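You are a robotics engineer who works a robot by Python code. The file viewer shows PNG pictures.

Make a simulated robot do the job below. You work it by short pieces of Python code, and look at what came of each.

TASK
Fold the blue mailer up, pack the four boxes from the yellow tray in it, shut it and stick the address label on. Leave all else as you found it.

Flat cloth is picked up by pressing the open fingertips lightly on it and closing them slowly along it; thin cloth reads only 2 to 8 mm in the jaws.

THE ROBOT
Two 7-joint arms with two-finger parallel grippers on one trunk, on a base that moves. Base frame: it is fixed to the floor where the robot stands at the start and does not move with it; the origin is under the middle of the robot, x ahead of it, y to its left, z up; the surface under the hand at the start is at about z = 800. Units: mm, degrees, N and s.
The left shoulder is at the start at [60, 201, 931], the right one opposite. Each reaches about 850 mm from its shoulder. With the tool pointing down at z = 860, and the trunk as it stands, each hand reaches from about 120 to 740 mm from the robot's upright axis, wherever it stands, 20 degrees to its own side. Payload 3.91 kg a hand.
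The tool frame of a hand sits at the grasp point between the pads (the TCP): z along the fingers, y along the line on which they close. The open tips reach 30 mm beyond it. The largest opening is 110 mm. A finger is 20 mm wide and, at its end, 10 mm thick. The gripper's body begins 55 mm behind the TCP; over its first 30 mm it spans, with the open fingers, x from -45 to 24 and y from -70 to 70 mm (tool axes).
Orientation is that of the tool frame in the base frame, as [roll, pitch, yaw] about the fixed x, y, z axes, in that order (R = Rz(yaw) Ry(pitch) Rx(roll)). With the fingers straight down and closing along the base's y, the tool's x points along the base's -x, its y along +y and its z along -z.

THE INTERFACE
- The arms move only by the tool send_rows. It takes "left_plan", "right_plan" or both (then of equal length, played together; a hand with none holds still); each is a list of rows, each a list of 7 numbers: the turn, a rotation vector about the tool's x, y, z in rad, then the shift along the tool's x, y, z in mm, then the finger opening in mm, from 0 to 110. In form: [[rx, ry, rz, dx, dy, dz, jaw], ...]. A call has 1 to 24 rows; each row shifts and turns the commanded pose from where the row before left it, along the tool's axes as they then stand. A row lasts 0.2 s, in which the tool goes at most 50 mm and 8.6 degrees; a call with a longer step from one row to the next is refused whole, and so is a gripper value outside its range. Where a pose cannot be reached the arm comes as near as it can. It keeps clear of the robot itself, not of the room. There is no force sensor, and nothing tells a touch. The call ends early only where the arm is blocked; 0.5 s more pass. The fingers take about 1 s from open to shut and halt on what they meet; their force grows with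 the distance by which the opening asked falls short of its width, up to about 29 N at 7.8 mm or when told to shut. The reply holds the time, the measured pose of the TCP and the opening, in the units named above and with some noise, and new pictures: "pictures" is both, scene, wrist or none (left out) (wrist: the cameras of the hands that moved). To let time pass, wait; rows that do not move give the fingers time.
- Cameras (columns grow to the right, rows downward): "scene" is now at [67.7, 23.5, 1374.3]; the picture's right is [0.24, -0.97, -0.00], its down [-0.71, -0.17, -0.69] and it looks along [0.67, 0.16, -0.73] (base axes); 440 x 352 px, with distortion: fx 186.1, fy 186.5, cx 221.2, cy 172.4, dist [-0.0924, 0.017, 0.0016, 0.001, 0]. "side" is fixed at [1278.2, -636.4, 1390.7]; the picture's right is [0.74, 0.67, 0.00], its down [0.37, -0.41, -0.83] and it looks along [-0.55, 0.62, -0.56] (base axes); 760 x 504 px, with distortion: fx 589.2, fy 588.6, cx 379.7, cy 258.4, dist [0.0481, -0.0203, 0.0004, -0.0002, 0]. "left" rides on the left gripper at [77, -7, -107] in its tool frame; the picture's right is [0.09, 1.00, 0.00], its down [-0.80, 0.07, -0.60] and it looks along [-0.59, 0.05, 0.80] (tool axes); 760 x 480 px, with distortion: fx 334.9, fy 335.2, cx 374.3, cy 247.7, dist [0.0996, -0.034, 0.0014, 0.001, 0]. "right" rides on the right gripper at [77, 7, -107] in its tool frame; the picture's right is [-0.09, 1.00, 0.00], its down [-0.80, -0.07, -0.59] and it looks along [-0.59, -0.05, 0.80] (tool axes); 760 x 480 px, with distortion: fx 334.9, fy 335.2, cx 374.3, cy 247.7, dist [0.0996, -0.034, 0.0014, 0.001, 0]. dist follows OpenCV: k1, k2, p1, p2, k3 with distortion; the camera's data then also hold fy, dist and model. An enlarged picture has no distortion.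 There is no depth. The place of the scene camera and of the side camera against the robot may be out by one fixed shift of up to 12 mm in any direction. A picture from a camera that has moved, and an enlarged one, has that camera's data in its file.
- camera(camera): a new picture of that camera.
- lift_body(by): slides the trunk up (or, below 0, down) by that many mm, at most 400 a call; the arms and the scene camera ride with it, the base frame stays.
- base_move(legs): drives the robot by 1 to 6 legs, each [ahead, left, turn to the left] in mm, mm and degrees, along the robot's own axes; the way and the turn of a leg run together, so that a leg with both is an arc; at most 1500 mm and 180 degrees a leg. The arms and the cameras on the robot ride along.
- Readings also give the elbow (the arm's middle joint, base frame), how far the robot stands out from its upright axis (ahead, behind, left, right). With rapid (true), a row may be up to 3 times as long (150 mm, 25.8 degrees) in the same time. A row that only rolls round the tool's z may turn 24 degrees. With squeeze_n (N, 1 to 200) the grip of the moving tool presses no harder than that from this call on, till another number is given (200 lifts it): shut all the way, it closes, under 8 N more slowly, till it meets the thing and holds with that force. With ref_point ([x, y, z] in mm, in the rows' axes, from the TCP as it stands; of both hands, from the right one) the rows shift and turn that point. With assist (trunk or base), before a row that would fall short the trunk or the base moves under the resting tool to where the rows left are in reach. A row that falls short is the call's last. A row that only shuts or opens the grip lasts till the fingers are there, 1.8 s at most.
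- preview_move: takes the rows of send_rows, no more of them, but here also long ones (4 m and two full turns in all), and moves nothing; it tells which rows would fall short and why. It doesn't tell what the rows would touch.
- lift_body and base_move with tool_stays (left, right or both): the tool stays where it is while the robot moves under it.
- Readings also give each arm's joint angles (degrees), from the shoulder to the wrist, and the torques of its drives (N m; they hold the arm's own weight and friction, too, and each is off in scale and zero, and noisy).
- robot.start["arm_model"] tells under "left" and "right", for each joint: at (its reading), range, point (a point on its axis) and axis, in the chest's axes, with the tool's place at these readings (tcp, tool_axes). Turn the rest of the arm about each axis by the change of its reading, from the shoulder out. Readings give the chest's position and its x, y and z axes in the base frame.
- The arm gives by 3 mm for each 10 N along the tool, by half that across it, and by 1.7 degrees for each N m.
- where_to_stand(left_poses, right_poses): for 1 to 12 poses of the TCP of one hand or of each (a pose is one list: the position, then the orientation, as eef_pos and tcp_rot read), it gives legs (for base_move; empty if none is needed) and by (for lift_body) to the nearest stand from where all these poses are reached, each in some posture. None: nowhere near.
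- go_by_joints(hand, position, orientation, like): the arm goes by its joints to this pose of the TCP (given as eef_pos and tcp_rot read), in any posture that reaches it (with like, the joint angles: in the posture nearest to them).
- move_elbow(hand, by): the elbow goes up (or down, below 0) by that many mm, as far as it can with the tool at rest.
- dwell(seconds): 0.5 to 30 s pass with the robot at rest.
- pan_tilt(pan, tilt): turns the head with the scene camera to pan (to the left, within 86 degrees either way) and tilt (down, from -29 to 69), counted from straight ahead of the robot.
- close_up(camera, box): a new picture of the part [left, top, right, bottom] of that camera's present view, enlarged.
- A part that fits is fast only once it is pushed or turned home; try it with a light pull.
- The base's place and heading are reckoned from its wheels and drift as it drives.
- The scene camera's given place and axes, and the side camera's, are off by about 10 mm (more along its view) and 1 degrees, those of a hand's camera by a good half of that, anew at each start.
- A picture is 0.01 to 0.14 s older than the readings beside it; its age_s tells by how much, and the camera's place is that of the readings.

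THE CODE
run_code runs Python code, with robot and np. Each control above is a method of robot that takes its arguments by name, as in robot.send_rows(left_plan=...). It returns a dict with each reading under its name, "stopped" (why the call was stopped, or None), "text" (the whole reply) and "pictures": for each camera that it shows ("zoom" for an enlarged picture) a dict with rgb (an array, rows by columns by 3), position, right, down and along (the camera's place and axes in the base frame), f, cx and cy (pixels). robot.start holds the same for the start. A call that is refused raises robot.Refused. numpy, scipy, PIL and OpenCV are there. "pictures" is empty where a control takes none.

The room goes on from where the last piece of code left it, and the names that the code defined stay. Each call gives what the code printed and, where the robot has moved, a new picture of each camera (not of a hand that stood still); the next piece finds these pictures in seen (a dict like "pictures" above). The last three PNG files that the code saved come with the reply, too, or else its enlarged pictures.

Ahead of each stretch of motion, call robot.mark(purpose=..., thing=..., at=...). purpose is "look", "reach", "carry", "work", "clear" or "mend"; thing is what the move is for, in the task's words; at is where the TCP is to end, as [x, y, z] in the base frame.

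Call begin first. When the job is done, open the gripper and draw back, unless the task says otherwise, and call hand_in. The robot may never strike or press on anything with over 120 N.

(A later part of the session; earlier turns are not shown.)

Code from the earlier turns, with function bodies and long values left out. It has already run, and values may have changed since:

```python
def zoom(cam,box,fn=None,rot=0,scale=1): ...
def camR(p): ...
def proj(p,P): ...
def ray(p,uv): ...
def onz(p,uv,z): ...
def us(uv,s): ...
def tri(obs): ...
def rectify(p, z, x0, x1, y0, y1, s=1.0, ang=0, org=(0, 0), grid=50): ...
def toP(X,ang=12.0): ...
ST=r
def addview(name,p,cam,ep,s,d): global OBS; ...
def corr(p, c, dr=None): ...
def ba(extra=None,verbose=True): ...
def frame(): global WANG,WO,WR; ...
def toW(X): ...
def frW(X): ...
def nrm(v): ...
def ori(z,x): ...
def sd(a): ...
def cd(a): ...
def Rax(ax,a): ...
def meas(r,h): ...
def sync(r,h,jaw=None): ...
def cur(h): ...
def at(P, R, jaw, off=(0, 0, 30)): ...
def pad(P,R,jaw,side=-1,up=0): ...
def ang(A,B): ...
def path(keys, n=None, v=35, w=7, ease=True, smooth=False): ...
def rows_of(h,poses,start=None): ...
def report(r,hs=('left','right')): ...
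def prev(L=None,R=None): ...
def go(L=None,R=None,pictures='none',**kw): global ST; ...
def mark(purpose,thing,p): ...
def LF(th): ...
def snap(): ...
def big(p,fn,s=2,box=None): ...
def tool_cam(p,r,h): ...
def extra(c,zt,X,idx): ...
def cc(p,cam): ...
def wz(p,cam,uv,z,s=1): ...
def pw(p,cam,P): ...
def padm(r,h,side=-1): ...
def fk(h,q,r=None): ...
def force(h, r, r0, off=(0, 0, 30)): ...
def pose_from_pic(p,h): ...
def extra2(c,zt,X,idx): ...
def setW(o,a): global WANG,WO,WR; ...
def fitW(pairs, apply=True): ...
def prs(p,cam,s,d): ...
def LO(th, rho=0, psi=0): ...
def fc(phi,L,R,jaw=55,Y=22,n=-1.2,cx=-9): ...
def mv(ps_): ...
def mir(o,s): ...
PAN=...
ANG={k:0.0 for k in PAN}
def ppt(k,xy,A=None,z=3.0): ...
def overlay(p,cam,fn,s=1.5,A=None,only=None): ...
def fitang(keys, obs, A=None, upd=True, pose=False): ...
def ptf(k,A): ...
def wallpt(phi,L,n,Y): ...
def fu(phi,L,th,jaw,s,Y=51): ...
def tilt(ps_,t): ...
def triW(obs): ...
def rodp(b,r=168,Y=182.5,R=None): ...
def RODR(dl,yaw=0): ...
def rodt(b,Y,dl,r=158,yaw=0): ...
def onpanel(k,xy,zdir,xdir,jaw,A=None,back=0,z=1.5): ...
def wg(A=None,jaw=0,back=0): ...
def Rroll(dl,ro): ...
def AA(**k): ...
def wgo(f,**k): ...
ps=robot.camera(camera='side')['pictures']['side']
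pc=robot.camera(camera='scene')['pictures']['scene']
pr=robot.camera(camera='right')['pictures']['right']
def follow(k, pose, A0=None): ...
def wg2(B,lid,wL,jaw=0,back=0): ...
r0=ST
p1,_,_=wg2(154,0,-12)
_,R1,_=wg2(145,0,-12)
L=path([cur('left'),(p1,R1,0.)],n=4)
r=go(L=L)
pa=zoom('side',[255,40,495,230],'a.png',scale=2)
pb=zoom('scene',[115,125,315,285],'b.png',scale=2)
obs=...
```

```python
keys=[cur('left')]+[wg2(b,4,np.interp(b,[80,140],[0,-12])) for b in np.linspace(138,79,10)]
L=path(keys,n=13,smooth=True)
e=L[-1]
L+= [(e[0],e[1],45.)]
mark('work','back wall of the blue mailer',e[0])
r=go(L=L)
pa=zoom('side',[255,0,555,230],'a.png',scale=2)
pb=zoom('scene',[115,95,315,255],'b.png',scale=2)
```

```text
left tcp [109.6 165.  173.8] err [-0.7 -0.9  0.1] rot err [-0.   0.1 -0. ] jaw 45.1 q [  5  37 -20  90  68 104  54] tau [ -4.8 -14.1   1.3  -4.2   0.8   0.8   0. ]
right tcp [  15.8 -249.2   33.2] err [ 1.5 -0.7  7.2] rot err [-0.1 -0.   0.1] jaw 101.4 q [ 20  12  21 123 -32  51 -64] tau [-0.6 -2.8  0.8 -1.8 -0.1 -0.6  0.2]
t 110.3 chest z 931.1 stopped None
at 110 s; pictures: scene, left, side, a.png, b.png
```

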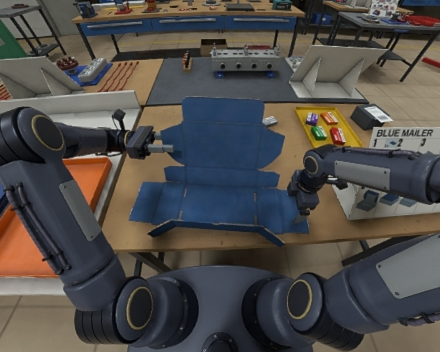

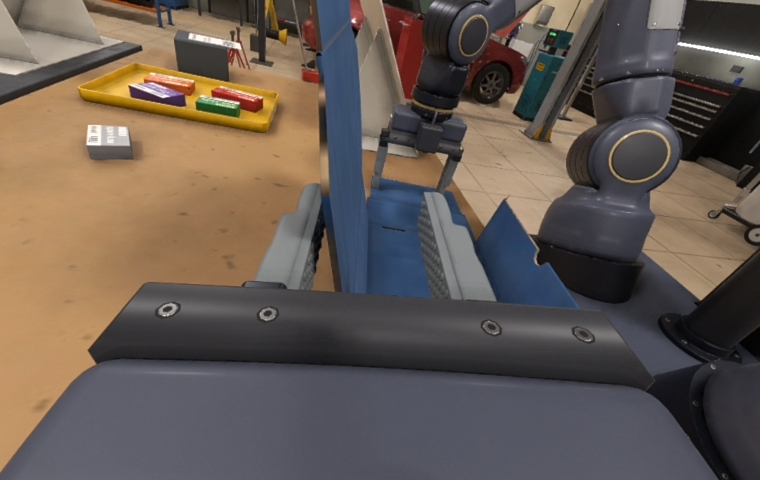

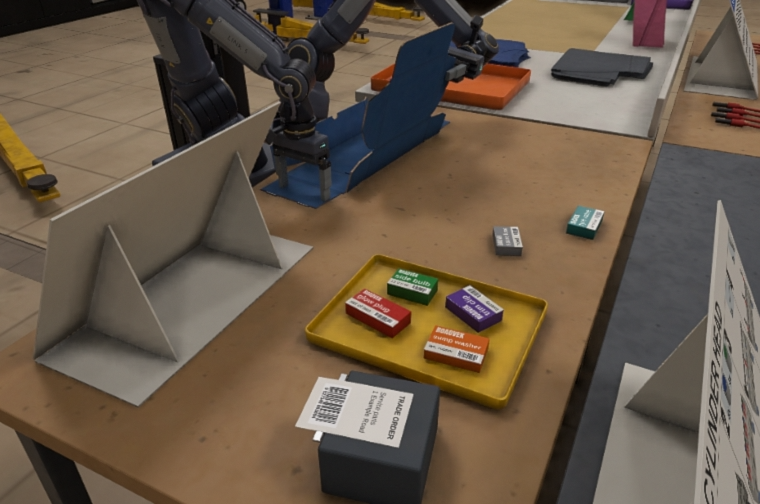

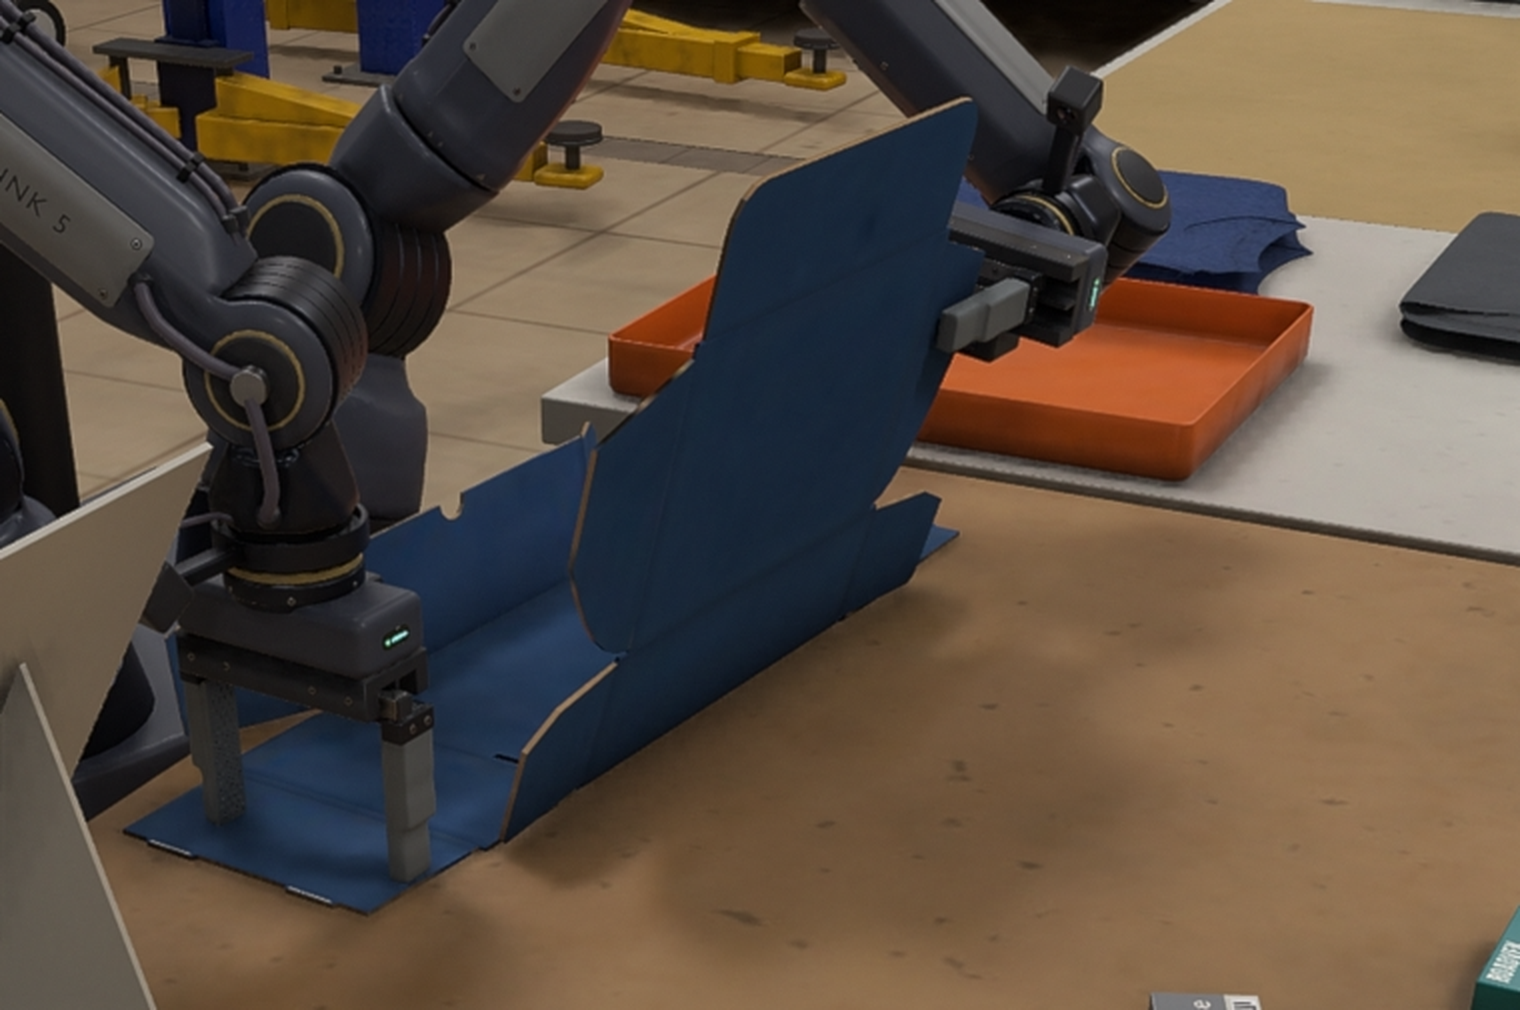

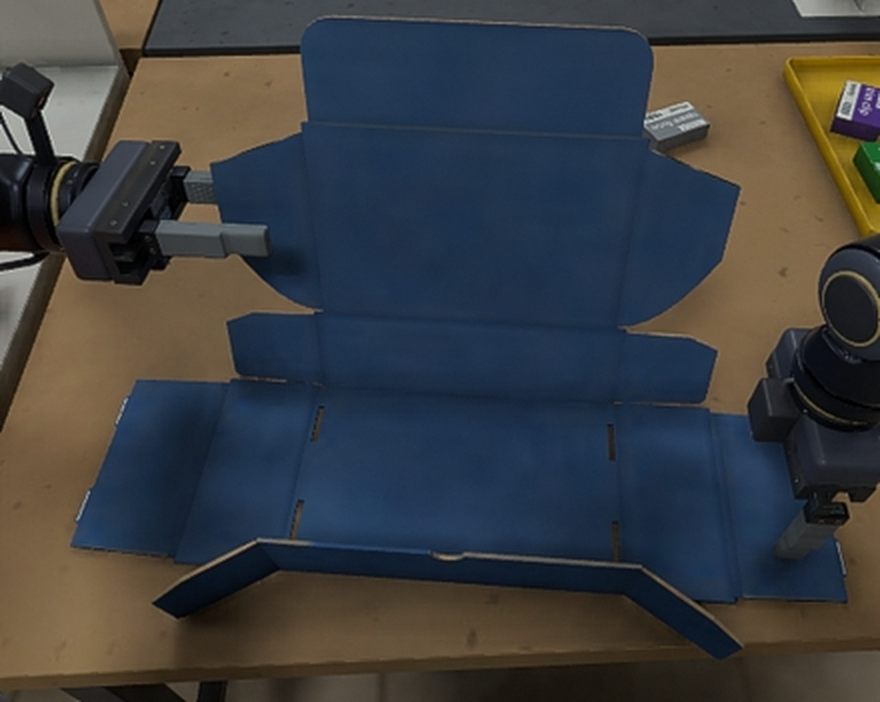

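```python
obs=[(pa,'side',2,'B',(158,-125),0,(617,657)),(pa,'side',2,'B',(158,122),0,(875,508)),(pa,'side',2,'lid',(317.5,117.6),0,(948,236)),(pa,'side',2,'lid',(317.5,-117.6),0,(699,345)),(pa,'side',2,'iR',(75.4,-286.2),3,(367,909)),(pa,'side',2,'iL',(75.4,286.2),3,(958,532)),(pa,'side',2,'iR',(-75.4,-286.2),3,(124,830)),
(pa,'side',2,'eBR',(140,-202),1.5,(524,752)),(pa,'side',2,'eBL',(140,202),0,(940,497)),(pa,'side',2,'wL',(286.4,184.2),0,(984,251)),(pa,'side',2,'wR',(286.4,-184.2),1.5,(594,451)),(pa,'side',2,'F',(-157.7,125.5),1.5,(588,425)),
(pb,'scene',2,'lid',(317.5,117.6),3,(301,123)),(pb,'scene',2,'lid',(317.5,-117.6),3,(650,139)),(pb,'scene',2,'iR',(-75.4,-286.2),3,(847,600)),(pb,'scene',2,'eBR',(140,-202),3,(717,351)),(pb,'scene',2,'eBL',(140,202),3,(227,321)),
(pb,'scene',2,'wL',(286.4,184.2),3,(211,163)),(pb,'scene',2,'wR',(286.4,-184.2),3,(740,186)),(pb,'scene',2,'iL',(-75.4,286.2),3,(71,545)),(pb,'scene',2,'iL',(75.4,286.2),3,(136,380)),
(pb,'scene',2,'F',(-157.7,125.5),1.5,(258,541)),(pb,'scene',2,'F',(-157.7,-125.5),1.5,(641,567)),(pb,'scene',2,'eFL',(-140,202),1.5,(153,602)),(pb,'scene',2,'eFR',(-140,-202),1.5,(743,647)),(pb,'scene',2,'B',(158,122),3,(320,312)),(pb,'scene',2,'B',(158,-122),3,(621,328))]
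x=fitang(['B','lid','eBR','eBL','wL','wR','F','eFL','eFR'],obs,A=AA(B=76,lid=2,wL=0,eBR=-5,eBL=-5),upd=True,pose=True)
```

```text
{'B': 74.2, 'lid': 1.3, 'eBR': -4.2, 'eBL': -3.2, 'wL': 5.8, 'wR': 0.6, 'F': 85.4, 'eFL': -32.8, 'eFR': -32.8} [ 1.5 -0.2  0.1] res [1.4 0.7 4.7 0.4 1.  0.6 1.5 0.1 0.6 0.5 0.9 5.6 0.1 0.5 0.4 0.8 0.7 1.1 1.  0.1 0.8 1.8 1.2 0.7 0.4 1.  1.4]
at 110 s; pictures: none, as the robot has not moved
```

```python
def boxpts(lo,hi,d=6):
    g=[np.linspace(a,b,max(2,int(np.ceil((b-a)/d))+1)) for a,b in zip(lo,hi)]
    P=np.stack(np.meshgrid(*g,indexing='ij'),-1).reshape(-1,3)
    on=np.any((np.abs(P-lo)<1e-6)|(np.abs(P-hi)<1e-6),1); return P[on]
_th=np.radians(np.arange(0,360,15))
_WR=np.vstack([np.c_[36*np.cos(_th),36*np.sin(_th),np.full(24,z)] for z in range(-170,-114,8)]+[np.c_[52*cd(a)*np.cos(_th),52*cd(a)*np.sin(_th),np.full(24,-205+52*sd(a))] for a in range(-75,76,15)])
_BD=np.vstack([boxpts((-24,-62,-115),(24,62,-55),8),boxpts((-45,-22,-100),(-24,22,-57),8)])
def gpts(h,jaw):
    s=-7 if h=='left' else 7; j=jaw/2
    f=np.vstack([boxpts((-10,j,5),(10,j+10,30),3),boxpts((-10,j,-55),(10,j+14,5),4)])
    cam=np.vstack([boxpts((68,s-17,-140),(102,s+17,-102),8),boxpts((30,-8,-142),(70,8,-128),8)])
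    return {'f+':f,'f-':f*[1,-1,1],'body':_BD,'cam':cam,'wrist':_WR}
def polydist(Q,poly):
    poly=np.array(poly,float); a=poly; b=np.roll(poly,-1,0); ab=b-a
    t=np.clip(((Q[:,None]-a)*ab).sum(2)/(ab**2).sum(1),0,1); d=np.linalg.norm(Q[:,None]-(a+t[...,None]*ab),axis=2).min(1)
    x,y=Q[:,0,None],Q[:,1,None]
    with np.errstate(all='ignore'): c=((a[:,1]>y)!=(b[:,1]>y))&(x<ab[:,0]*(y-a[:,1])/ab[:,1]+a[:,0])
    return np.where(c.sum(1)%2==1,0,d)
def pandist(P,k,A,T=None):
    R,t=ptf(k,A)
    if T is not None: R,t=T[0]@R,T[0]@t+T[1]
    Q=(P-t)@R; return np.hypot(polydist(Q[:,:2],PAN[k][3]),Q[:,2]-1.5)-1.5
ct,e=triW([(ps,'side',2,(558,203)),(pc,'scene',3,(1120,381))]); print(ct,e)
cb=wz(pc,'scene',(1048,658),0,3)[0]; cf=wz(ps,'side',(627,493),0,2)[0]; cr=wz(ps,'side',(70,718),0,2)[0]; print(cb,cf,cr)
CARD=frW(np.array([cb,ct,cr,cf]))
def carddist(P):
    b,t,r_,f=toW(CARD); u=nrm(r_-b); v=t-b; v=v-u*(v@u); H=np.linalg.norm(v); v=v/H; n=np.cross(u,v)
    Q=np.c_[(P-b)@u,(P-b)@v,(P-b)@n]
    return np.hypot(polydist(Q[:,:2],[(0,0),(450,0),(450,H),((t-b)@u,H)]),Q[:,2])-3
def clear(h,pose,A=None,skip=(),T=None,other=None,thr=15):
    A=A or ANG; p,R,j=pose; out=[]
    G={n:Q@R.T+p for n,Q in gpts(h,j).items()}
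    for n,P in G.items():
        for k in PAN:
            if (n,k) in skip: continue
            d=pandist(P,k,A,T).min()
            if d<thr: out.append((round(float(d),1),n,k))
        if P[:,2].min()<thr: out.append((round(float(P[:,2].min()),1),n,'table'))
        d=carddist(P).min()
        if d<40: out.append((round(float(d),1),n,'card'))
    if other is not None:
        from scipy.spatial import cKDTree
        O=np.vstack([Q@other[1].T+other[0] for Q in gpts('right' if h=='left' else 'left',other[2]).values()])
        d=cKDTree(O).query(np.vstack(list(G.values())))[0].min()
        if d<50: out.append((round(float(d),1),'other hand'))
    return sorted(out)
print(clear('left',cur('left')),clear('right',cur('right')))
print(ST['left_elbow'] if 'left_elbow' in ST else [k for k in ST])
```

```text
[ 123.2 -407.8  264.6] [1.8 1.8]
[ -20.4 -434.8    0. ] [ 160.2 -398.1    0. ] [  22.8 -838.6    0. ]
[(1.3, 'f-', 'wL')] [(-4.0, 'f+', 'table'), (-4.0, 'f-', 'table'), (-1.4, 'f+', 'iR'), (-1.4, 'f-', 'iR')]
[200.4, 603.8, 1179.5]
at 110 s; pictures: none, as the robot has not moved
```

```python
zl=zoom('left',[250,130,450,310],'a.png',scale=1.6)
```

```text
at 110 s; pictures: a.png
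```

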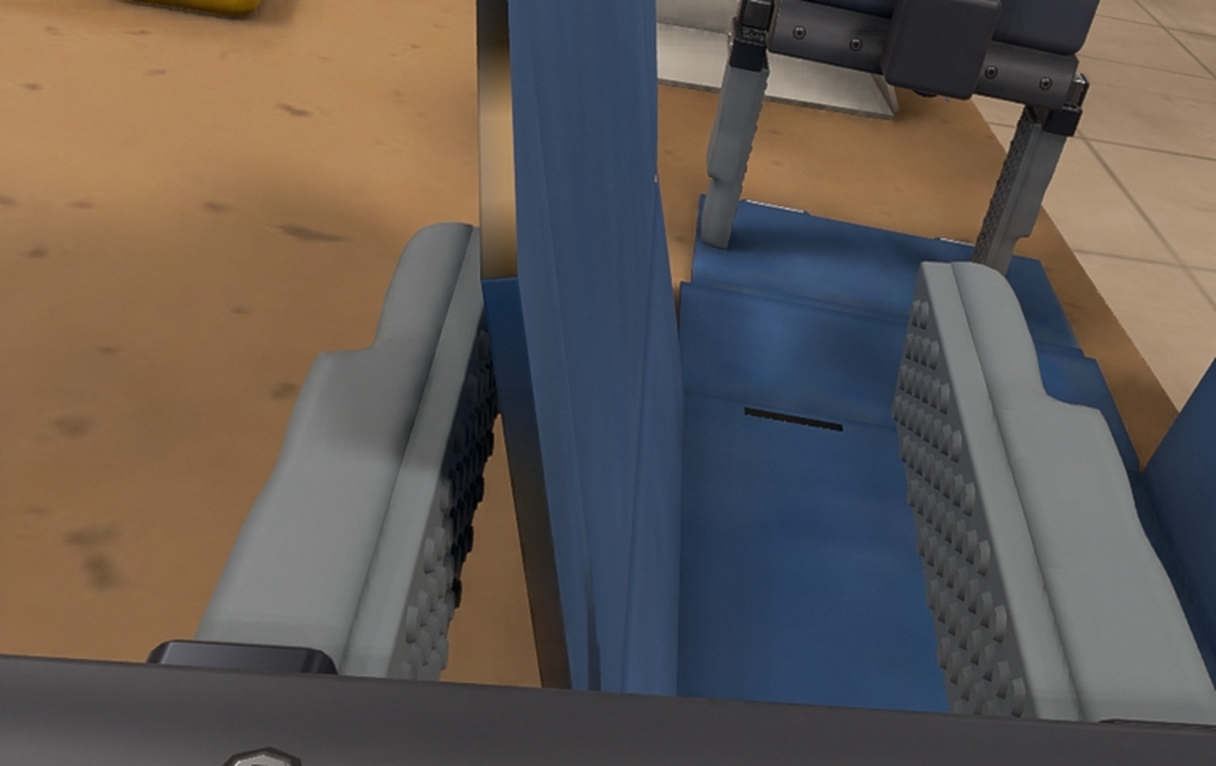

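```python
p,R,j=cur('left')
L=[(p+[1,3,0],R,70.),(p+[2,7,0],R,90.),(p+[2,9,0],R,90.)]
mark('clear','lid wing of the blue mailer',L[-1][0])
r=go(L=L)
pa=zoom('side',[255,0,555,230],'a.png',scale=2)
pb=zoom('scene',[115,95,315,255],'b.png',scale=2)
```

```text
left tcp [110.7 173.9 174.3] err [-0.5 -1.   0.6] rot err [-0.1  0.2 -0.1] jaw 89.6 q [  7  37 -18  88  67 104  55] tau [ -5.2 -14.4   1.2  -4.1   0.9   0.8   0. ]
right tcp [  13.8 -249.    33.2] err [ 1.5 -0.7  7.2] rot err [ 0.  -0.   0.1] jaw 101.4 q [ 20  12  21 123 -32  51 -64] tau [-0.8 -2.6  0.8 -1.7 -0.1 -0.7  0.2]
t 111.4 chest z 930.6 stopped None
at 111 s; pictures: scene, left, side, a.png, b.png
```

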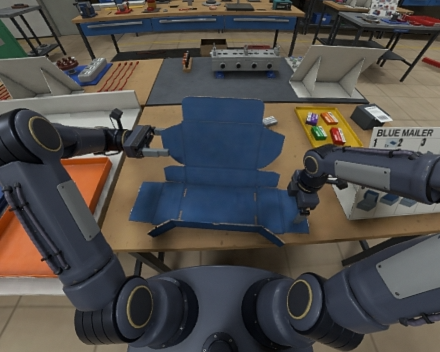

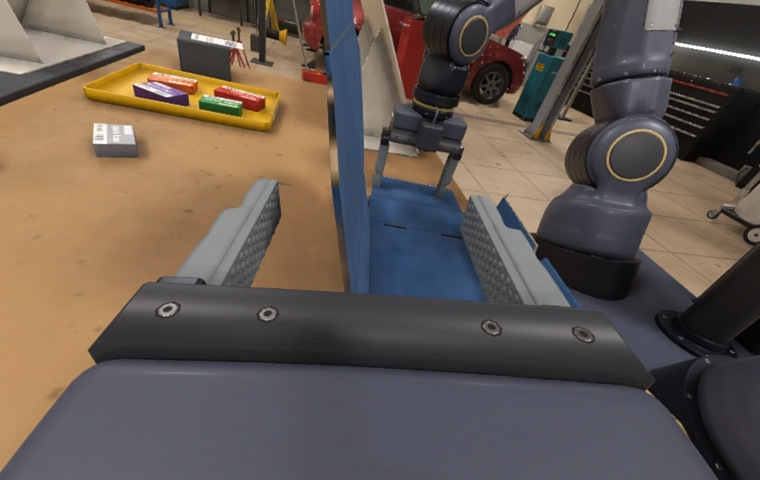

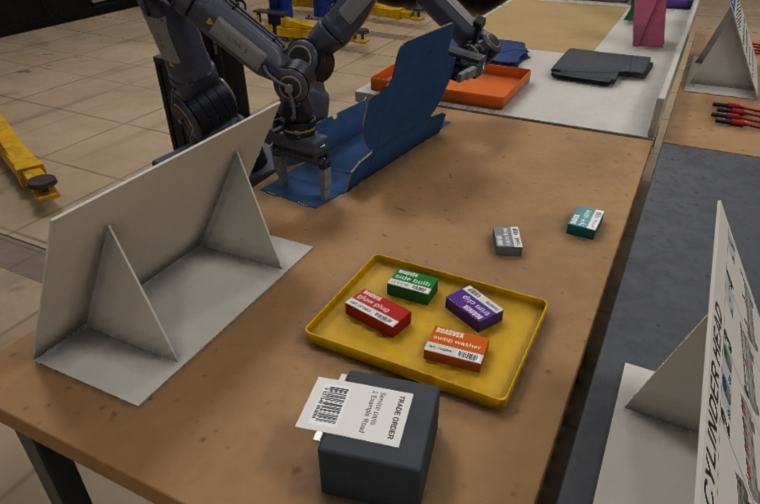

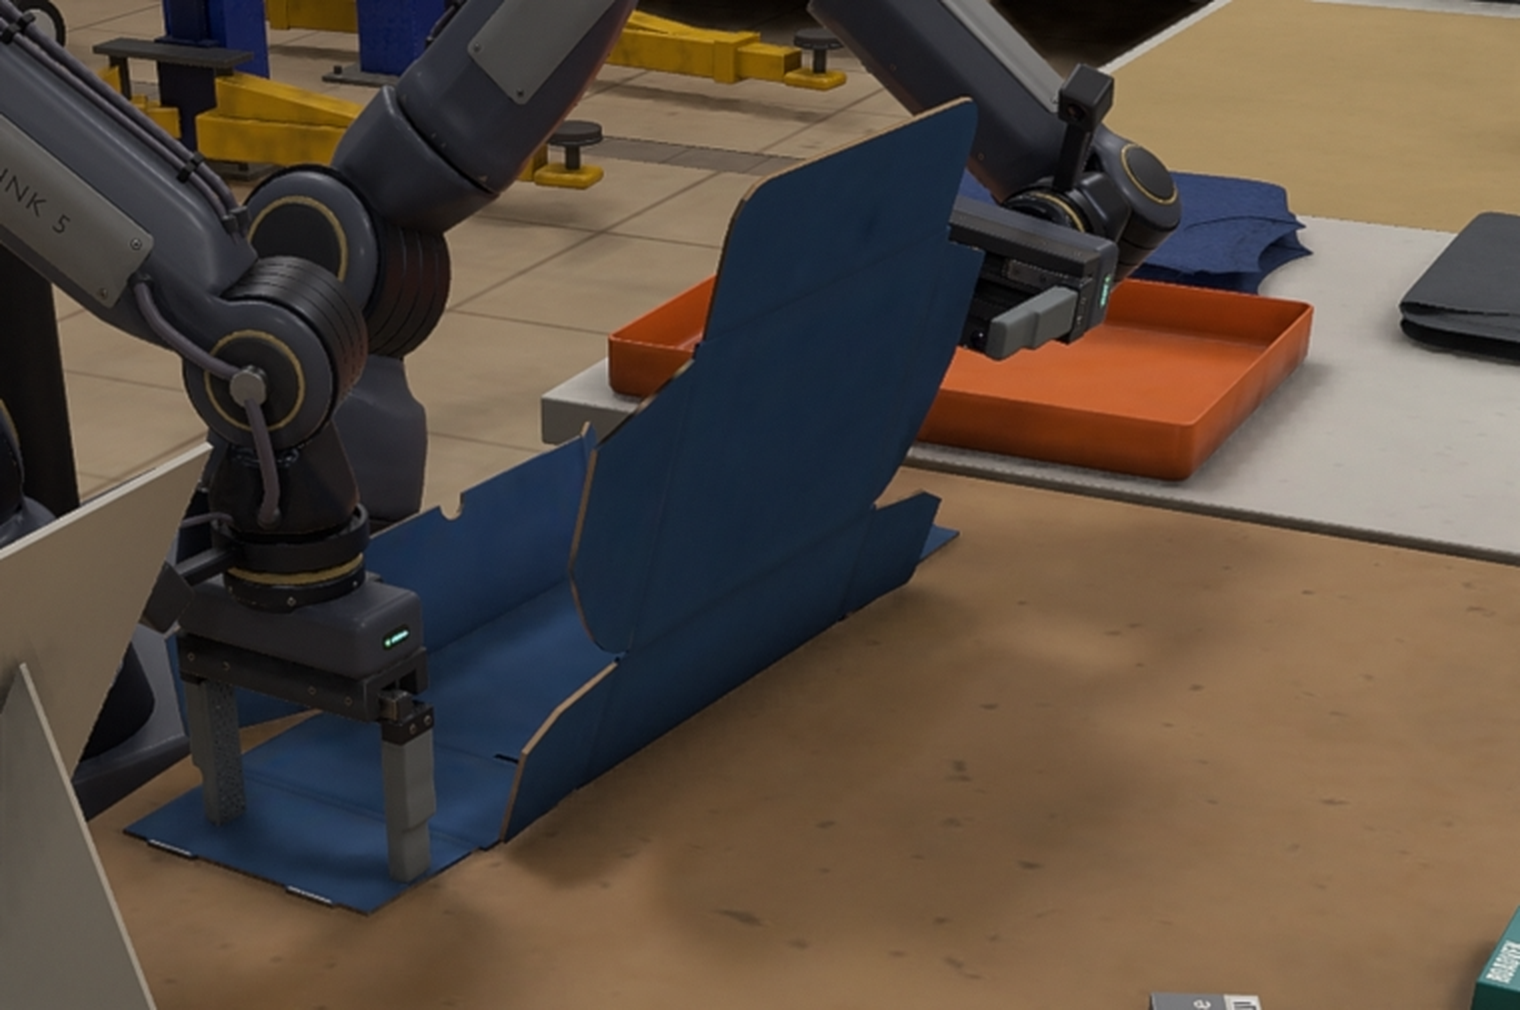

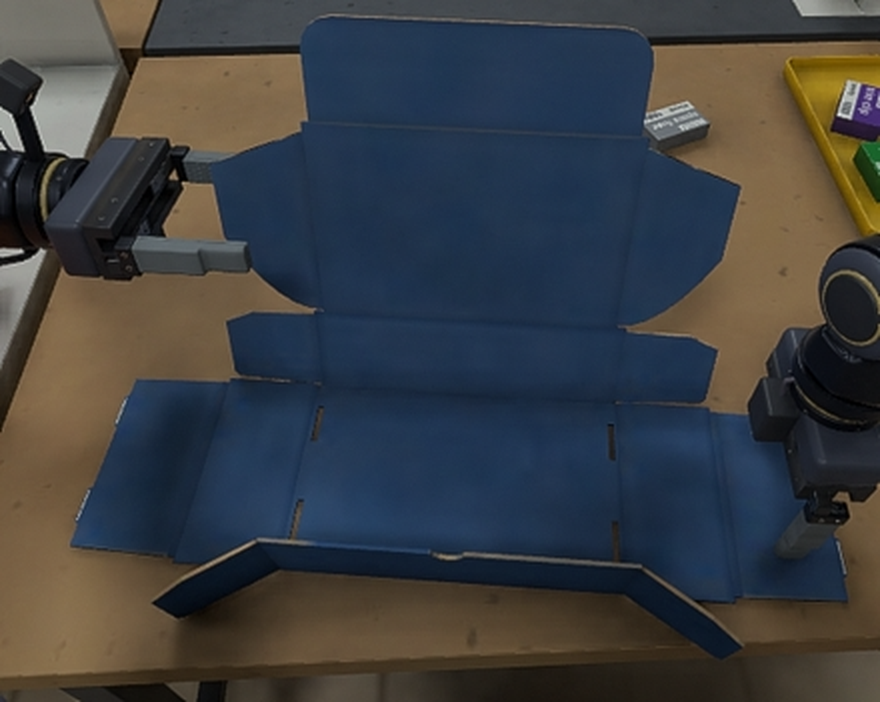

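```python
ANG['wL']=7
def lean(side,dl,yaw=0):
    # fingers point inward and down, dl from the vertical; yaw>0 turns them to point more to +X; camera up
    s=1 if side=='L' else -1
    z=np.array([sd(dl)*sd(yaw),-s*sd(dl)*cd(yaw),-cd(dl)]); x=np.array([cd(dl)*sd(yaw),-s*cd(dl)*cd(yaw),sd(dl)])
    return ori(z,x)
def earpose(k,e,R,r=52,hgt=30,n=-12,A=None):
    sx=1 if k[1]=='B' else -1; sy=1 if k[2]=='L' else -1
    B=dict(A or ANG); B[k]=e
    return at(ppt(k,(sx*(82.5+hgt),sy*(125+r)),B,n)[0],R,0)
def pushed(k,h,pose,A=None,hi=178,lo=-50):
    P=np.vstack([v for n,v in gpts(h,pose[2]).items() if n[0]=='f'])@pose[1].T+pose[0]
    for e in np.arange(hi,lo,-1.):
        B=dict(A or ANG); B[k]=e
        if pandist(P,k,B).min()<=0.3: return e
    return None
sk=[('f+','eBL'),('f-','eBL')]
arc=[earpose('eBL',e,lean('L',58,np.interp(e,[10,112],[0,22]))) for e in [-12,10,30,50,70,90,112]]
for q in arc:
    e=pushed('eBL','left',q)
    print(np.round(q[0]+30*q[1][:,2]),e,clear('left',q,AA(eBL=e),sk),'| B88',clear('left',q,AA(eBL=120,B=88),sk))
p,R,j=cur('left')
k1=(p+[3,48,-6],lean('L',84),80.)
k2=at((128,222,95),lean('L',68),15)
k3=at((126,196,52),lean('L',59),0)
L=path([cur('left'),k1,k2,k3]+arc,v=24,smooth=True)
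print(len(L))
for q in L[:12]: print(np.round(q[0]+30*q[1][:,2]),round(q[2]),clear('left',q))
prev(L=L)
```

```text
[115. 173.  25.] -1.0 [] | B88 []
[ 96. 179.  30.] 13.0 [] | B88 []
[ 78. 178.  35.] 31.0 [] | B88 []
[ 62. 170.  40.] 50.0 [] | B88 []
[ 49. 157.  44.] 68.0 [] | B88 []
[ 41. 140.  46.] 86.0 [] | B88 []
[ 39. 119.  46.] 105.0 [] | B88 []
17
[111. 156. 173.] 89 []
[112. 177. 170.] 86 []
[114. 193. 164.] 80 []
[118. 205. 150.] 64 []
[124. 216. 126.] 39 []
[128. 221. 101.] 18 []
[128. 218.  81.] 8 []
[127. 204.  63.] 1 [(11.9, 'f+', 'eBL')]
[125. 190.  45.] 0 [(9.2, 'f+', 'eBL')]
[119. 175.  27.] 0 [(-0.1, 'f+', 'eBL'), (13.5, 'f-', 'eBL')]
[104. 177.  28.] 0 [(-1.5, 'f+', 'eBL'), (-0.1, 'f-', 'eBL')]
[ 85. 178.  34.] 0 [(-1.4, 'f-', 'eBL'), (7.2, 'f+', 'eBL')]
preview 17 every row is in reach
at 111 s; pictures: scene, side
```

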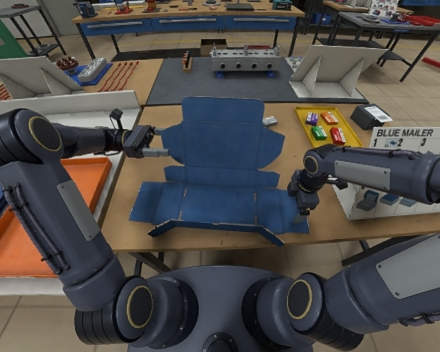

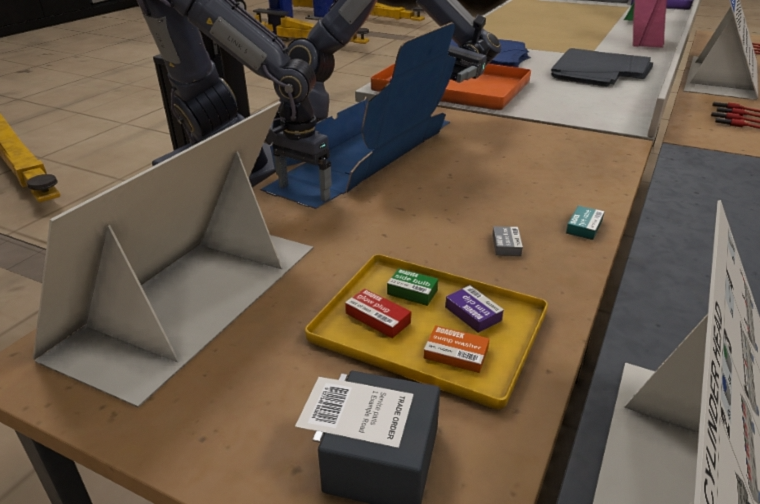

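```python
arc=[earpose('eBL',e,lean('L',58,np.interp(e,[10,120],[0,22]))) for e in [-12,10,30,50,70,90,105,120]]
L1=path([cur('left'),k1,k2,k3]+arc,v=24,smooth=True)
mark('work','rear left ear of the blue mailer',L1[-1][0])
r=go(L=L1)
pa=zoom('side',[255,0,555,230],'a.png',scale=2)
pb=zoom('scene',[115,95,315,255],'b.png',scale=2)
print(pushed('eBL','left',meas(r,'left')))
```

```text
left tcp [ 31.6 135.7  61.4] err [ 1.1  0.1 -0.6] rot err [-0.1 -0.1  0.1] jaw 0.0 q [ -1  19 -20 125  63  53  40] tau [-3.  -8.1  1.8 -3.3  0.6  0.8  0. ]
right tcp [  13.8 -248.9   33.2] err [ 1.5 -0.6  7.2] rot err [-0.2 -0.   0.3] jaw 101.1 q [ 20  12  21 123 -32  51 -65] tau [-0.5 -3.3  0.8 -1.5  0.  -0.6  0.3]
t 115.8 chest z 929.6 stopped None
112.0
at 116 s; pictures: scene, left, side, a.png, b.png
```

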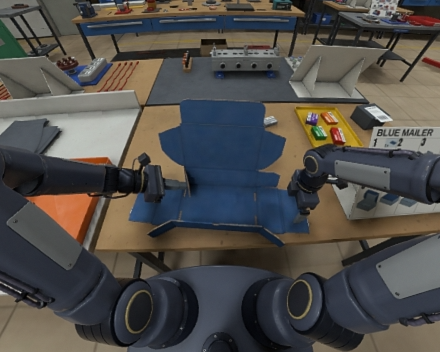

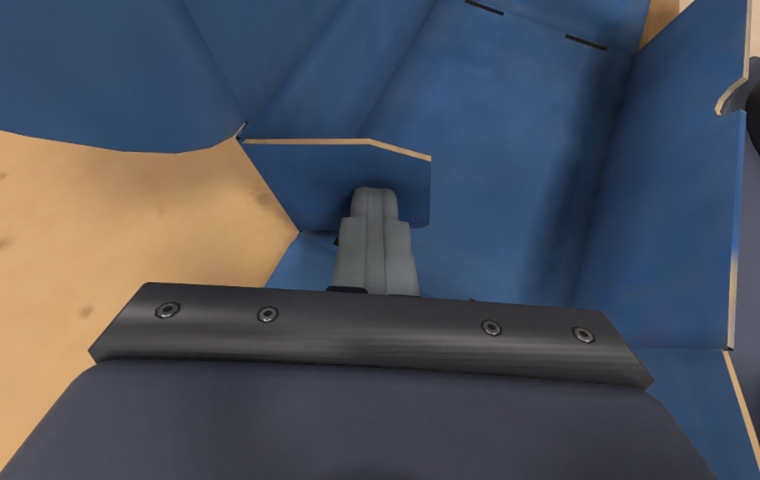

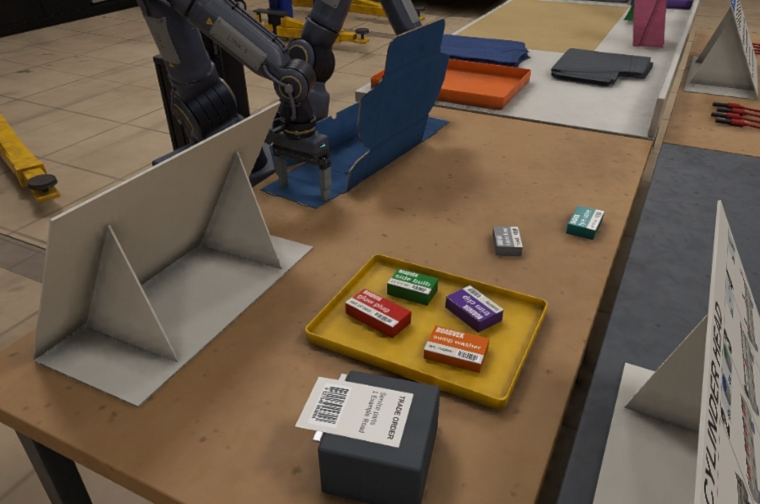

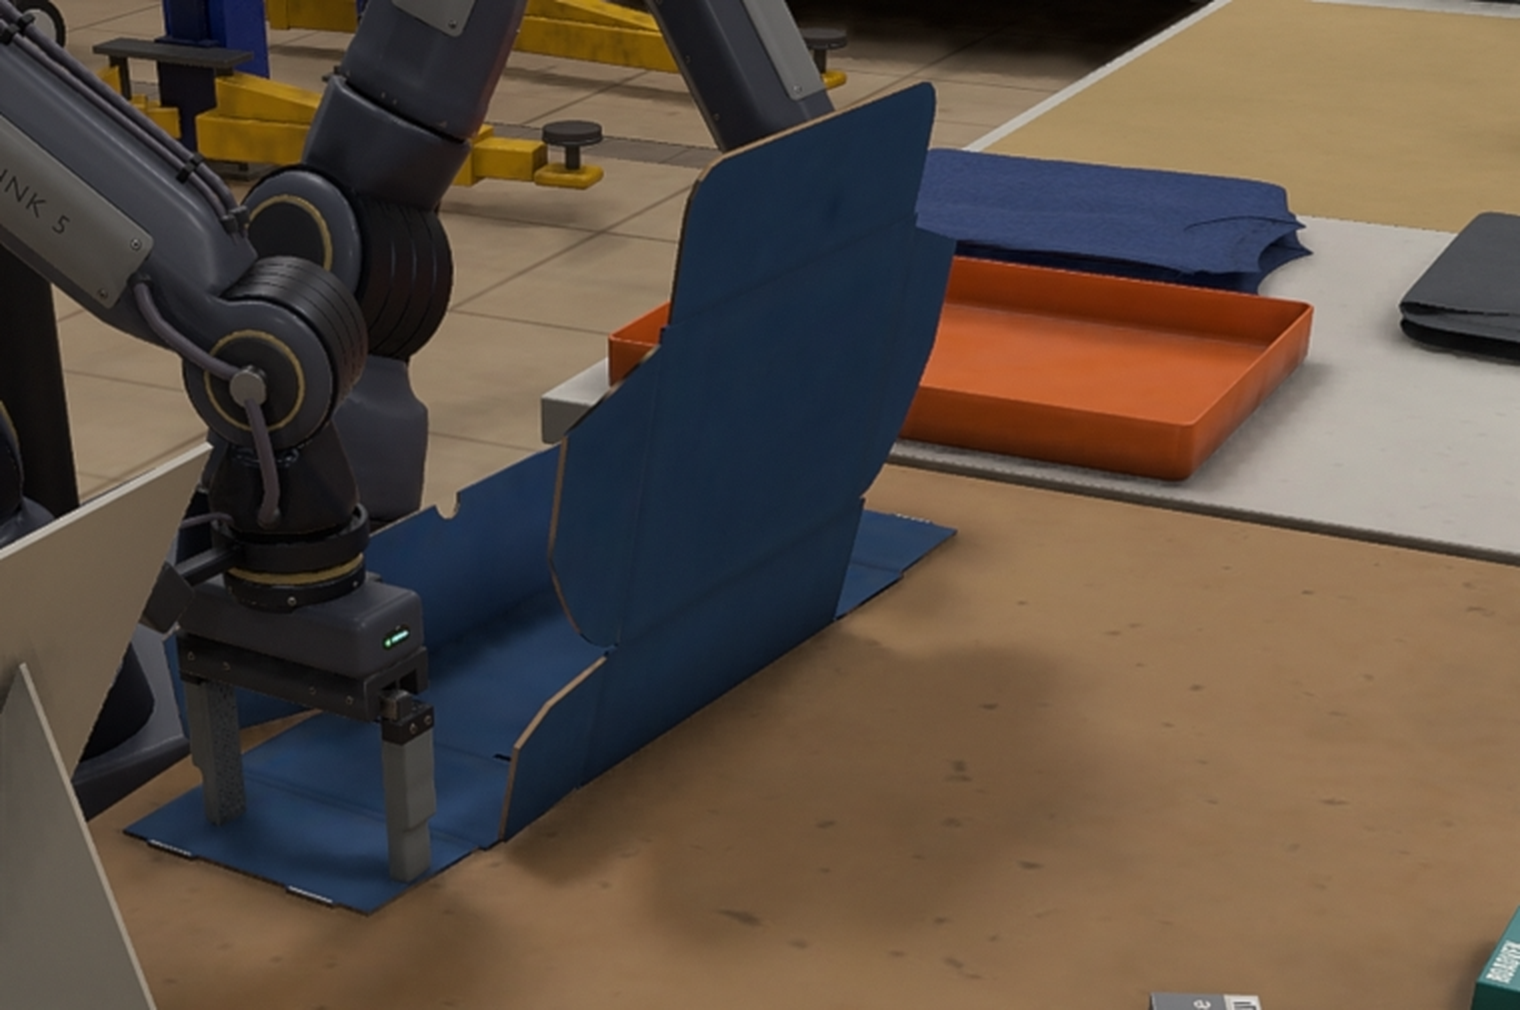

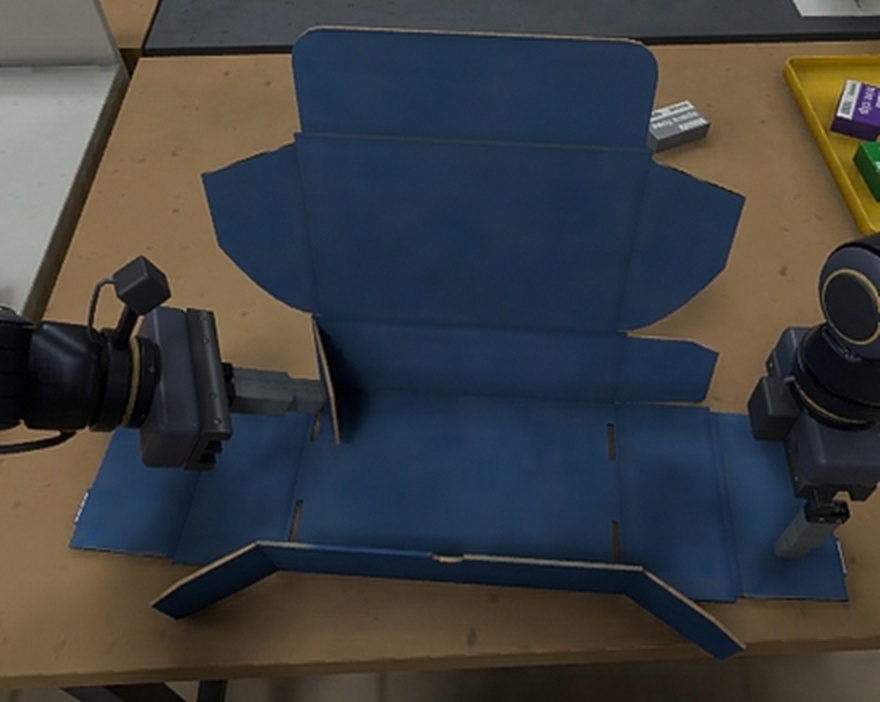

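```python
pl0=robot.camera(camera='left')['pictures']['left']
p,R,j=cur('left')
L=path([cur('left'),(p+[-12,34,0],lean('L',58,17),0.)],n=3)
mark('reach','front left ear of the blue mailer',L[-1][0])
r=go(L=L)
pl=robot.camera(camera='left')['pictures']['left']
pb=zoom('scene',[115,95,315,255],'b.png',scale=2)
print(pushed('eBL','left',meas(r,'left')))
```

```text
left tcp [ 19.2 170.9  60.5] err [ 0.6  1.4 -1.5] rot err [-0.1 -0.  -0.1] jaw 0.0 q [  1  20 -25 121  55  63  39] tau [-3.5 -9.2  1.4 -2.7  0.5  0.8  0.1]
right tcp [  13.8 -248.9   33.2] err [ 1.5 -0.6  7.2] rot err [-0.2 -0.   0.3] jaw 101.1 q [ 20  12  21 123 -32  51 -64] tau [-0.5 -2.5  0.5 -1.8  0.  -0.4  0.3]
t 116.8 chest z 930.0 stopped None
82.0
at 117 s; pictures: scene, left, side, b.png
```

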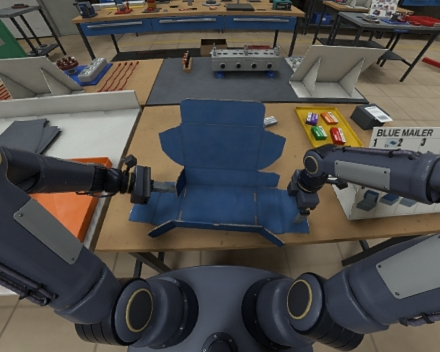

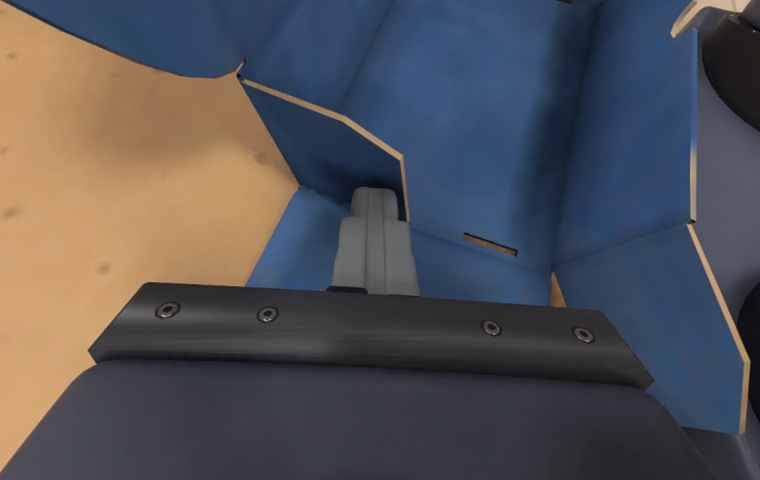

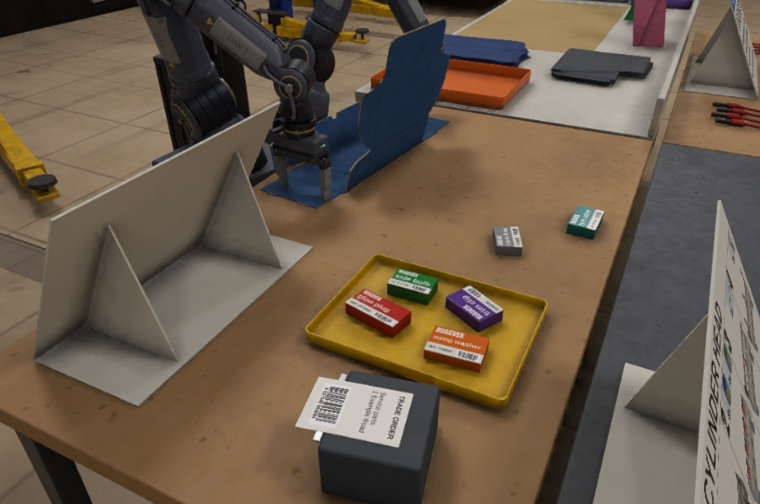

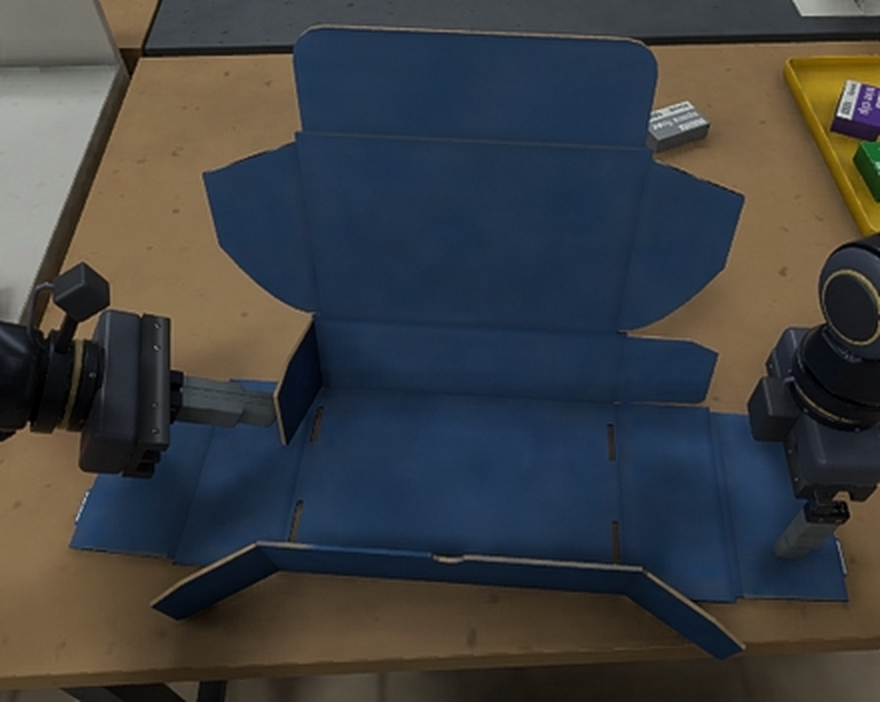

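```python
obs=[(pl,'left',1,'eBL',(155.5,126),1.5,(243,81)),(pl,'left',1,'eBL',(152.2,177.3),1.5,(345,119)),(pl,'left',1,'eBL',(140,202),1.5,(402,156)),(pl,'left',1,'base',(82.5,128),3,(301,186)),(pl,'left',1,'base',(-82.5,128),3,(553,271)),(pl,'left',1,'F',(-157.7,125.5),1.5,(692,221)),(pl,'left',1,'eFL',(-152.2,177.3),1.5,(747,361)),
(pb,'scene',2,'lid',(317.5,117.6),3,(296,132)),(pb,'scene',2,'lid',(317.5,-117.6),3,(653,149)),(pb,'scene',2,'iR',(-75.4,-286.2),3,(848,600)),(pb,'scene',2,'eBR',(140,-202),3,(718,354)),
(pb,'scene',2,'iL',(-75.4,286.2),3,(69,547)),(pb,'scene',2,'F',(-157.7,125.5),1.5,(258,543)),(pb,'scene',2,'F',(-157.7,-125.5),1.5,(643,568)),(pb,'scene',2,'eFL',(-140,202),1.5,(151,604)),(pb,'scene',2,'B',(158,122),3,(317,315)),(pb,'scene',2,'B',(158,-122),3,(621,331)),
(pr,'right',1,'iR',(-75.4,-286.2),3,(600,94)),(pr,'right',1,'iR',(75.4,-286.2),3,(213.5,121))]
x=fitang(['B','lid','eBL','F','eFL'],obs,A=AA(B=78,eBL=80),upd=True,pose=True)
print(pushed('eBL','left',meas(r,'left')))
overlay(pl,'left','a.png',1.8)
def qj(P,j0):
    out=[]; j=j0
    for p,R,k in P:
        if abs(k-j)>=3.05: j=k
        out.append((p,R,j))
    return out
def strad(k,Yt,n,dl=75,u=40,gap=1,A=None):
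    # k: ear; pad edge of inner finger at |Y|=Yt and n mm inside of the wall; outer pad gap mm off the wall
    w=k[1]; sx=1 if w=='B' else -1; sy=1 if k[2]=='L' else -1
    jaw=n+3+gap
    return onpanel(w,(sx*(82.5+u),sy*Yt),(-sx*cd(dl),-sy*sd(dl),0),(sx*sd(dl),-sy*cd(dl),0),jaw,A,0,z=3+n-jaw/2)
A=AA(B=76)
SK=[(152,40),(128,41),(106,36),(90,23),(84,10),(83,1)]
sk=[('f+','eBL'),('f-','B')]
for Yt,n in SK:
    q=strad('eBL',Yt,n,A=A); e=pushed('eBL','left',q,A,hi=180)
    print(Yt,n,np.round(q[0]),q[2],e,clear('left',q,AA(B=76,eBL=e or 60),sk))
```

```text
{'B': 76.2, 'lid': 2.9, 'eBL': 82.2, 'F': 83.4, 'eFL': -31.3} [-2.3 -0.5  0. ] res [3.4 0.5 0.7 0.8 3.8 1.8 2.1 0.2 0.1 1.6 1.1 0.7 1.6 2.1 1.3 0.5 1.9 2.5 3.8]
81.0
152 40 [ 77. 181.  54.] 44.0 67.0 []
128 41 [ 76. 157.  54.] 45.0 94.0 [(2.6, 'f-', 'eBL')]
106 36 [ 79. 135.  53.] 40.0 125.0 [(3.4, 'f-', 'eBL')]
90 23 [ 85. 119.  52.] 27.0 152.0 [(3.8, 'f-', 'eBL'), (5.8, 'cam', 'wL')]
84 10 [ 91. 113.  50.] 14.0 171.0 [(0.4, 'cam', 'wL'), (4.0, 'f-', 'eBL'), (10.0, 'f+', 'B'), (10.8, 'body', 'wL'), (14.4, 'f-', 'lid')]
83 1 [ 96. 112.  49.] 5.0 180.0 [(1.0, 'f+', 'B'), (1.5, 'cam', 'wL'), (4.0, 'f-', 'eBL'), (10.5, 'body', 'wL'), (14.2, 'f+', 'lid'), (14.2, 'f-', 'lid')]
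at 117 s; pictures: a.png
```

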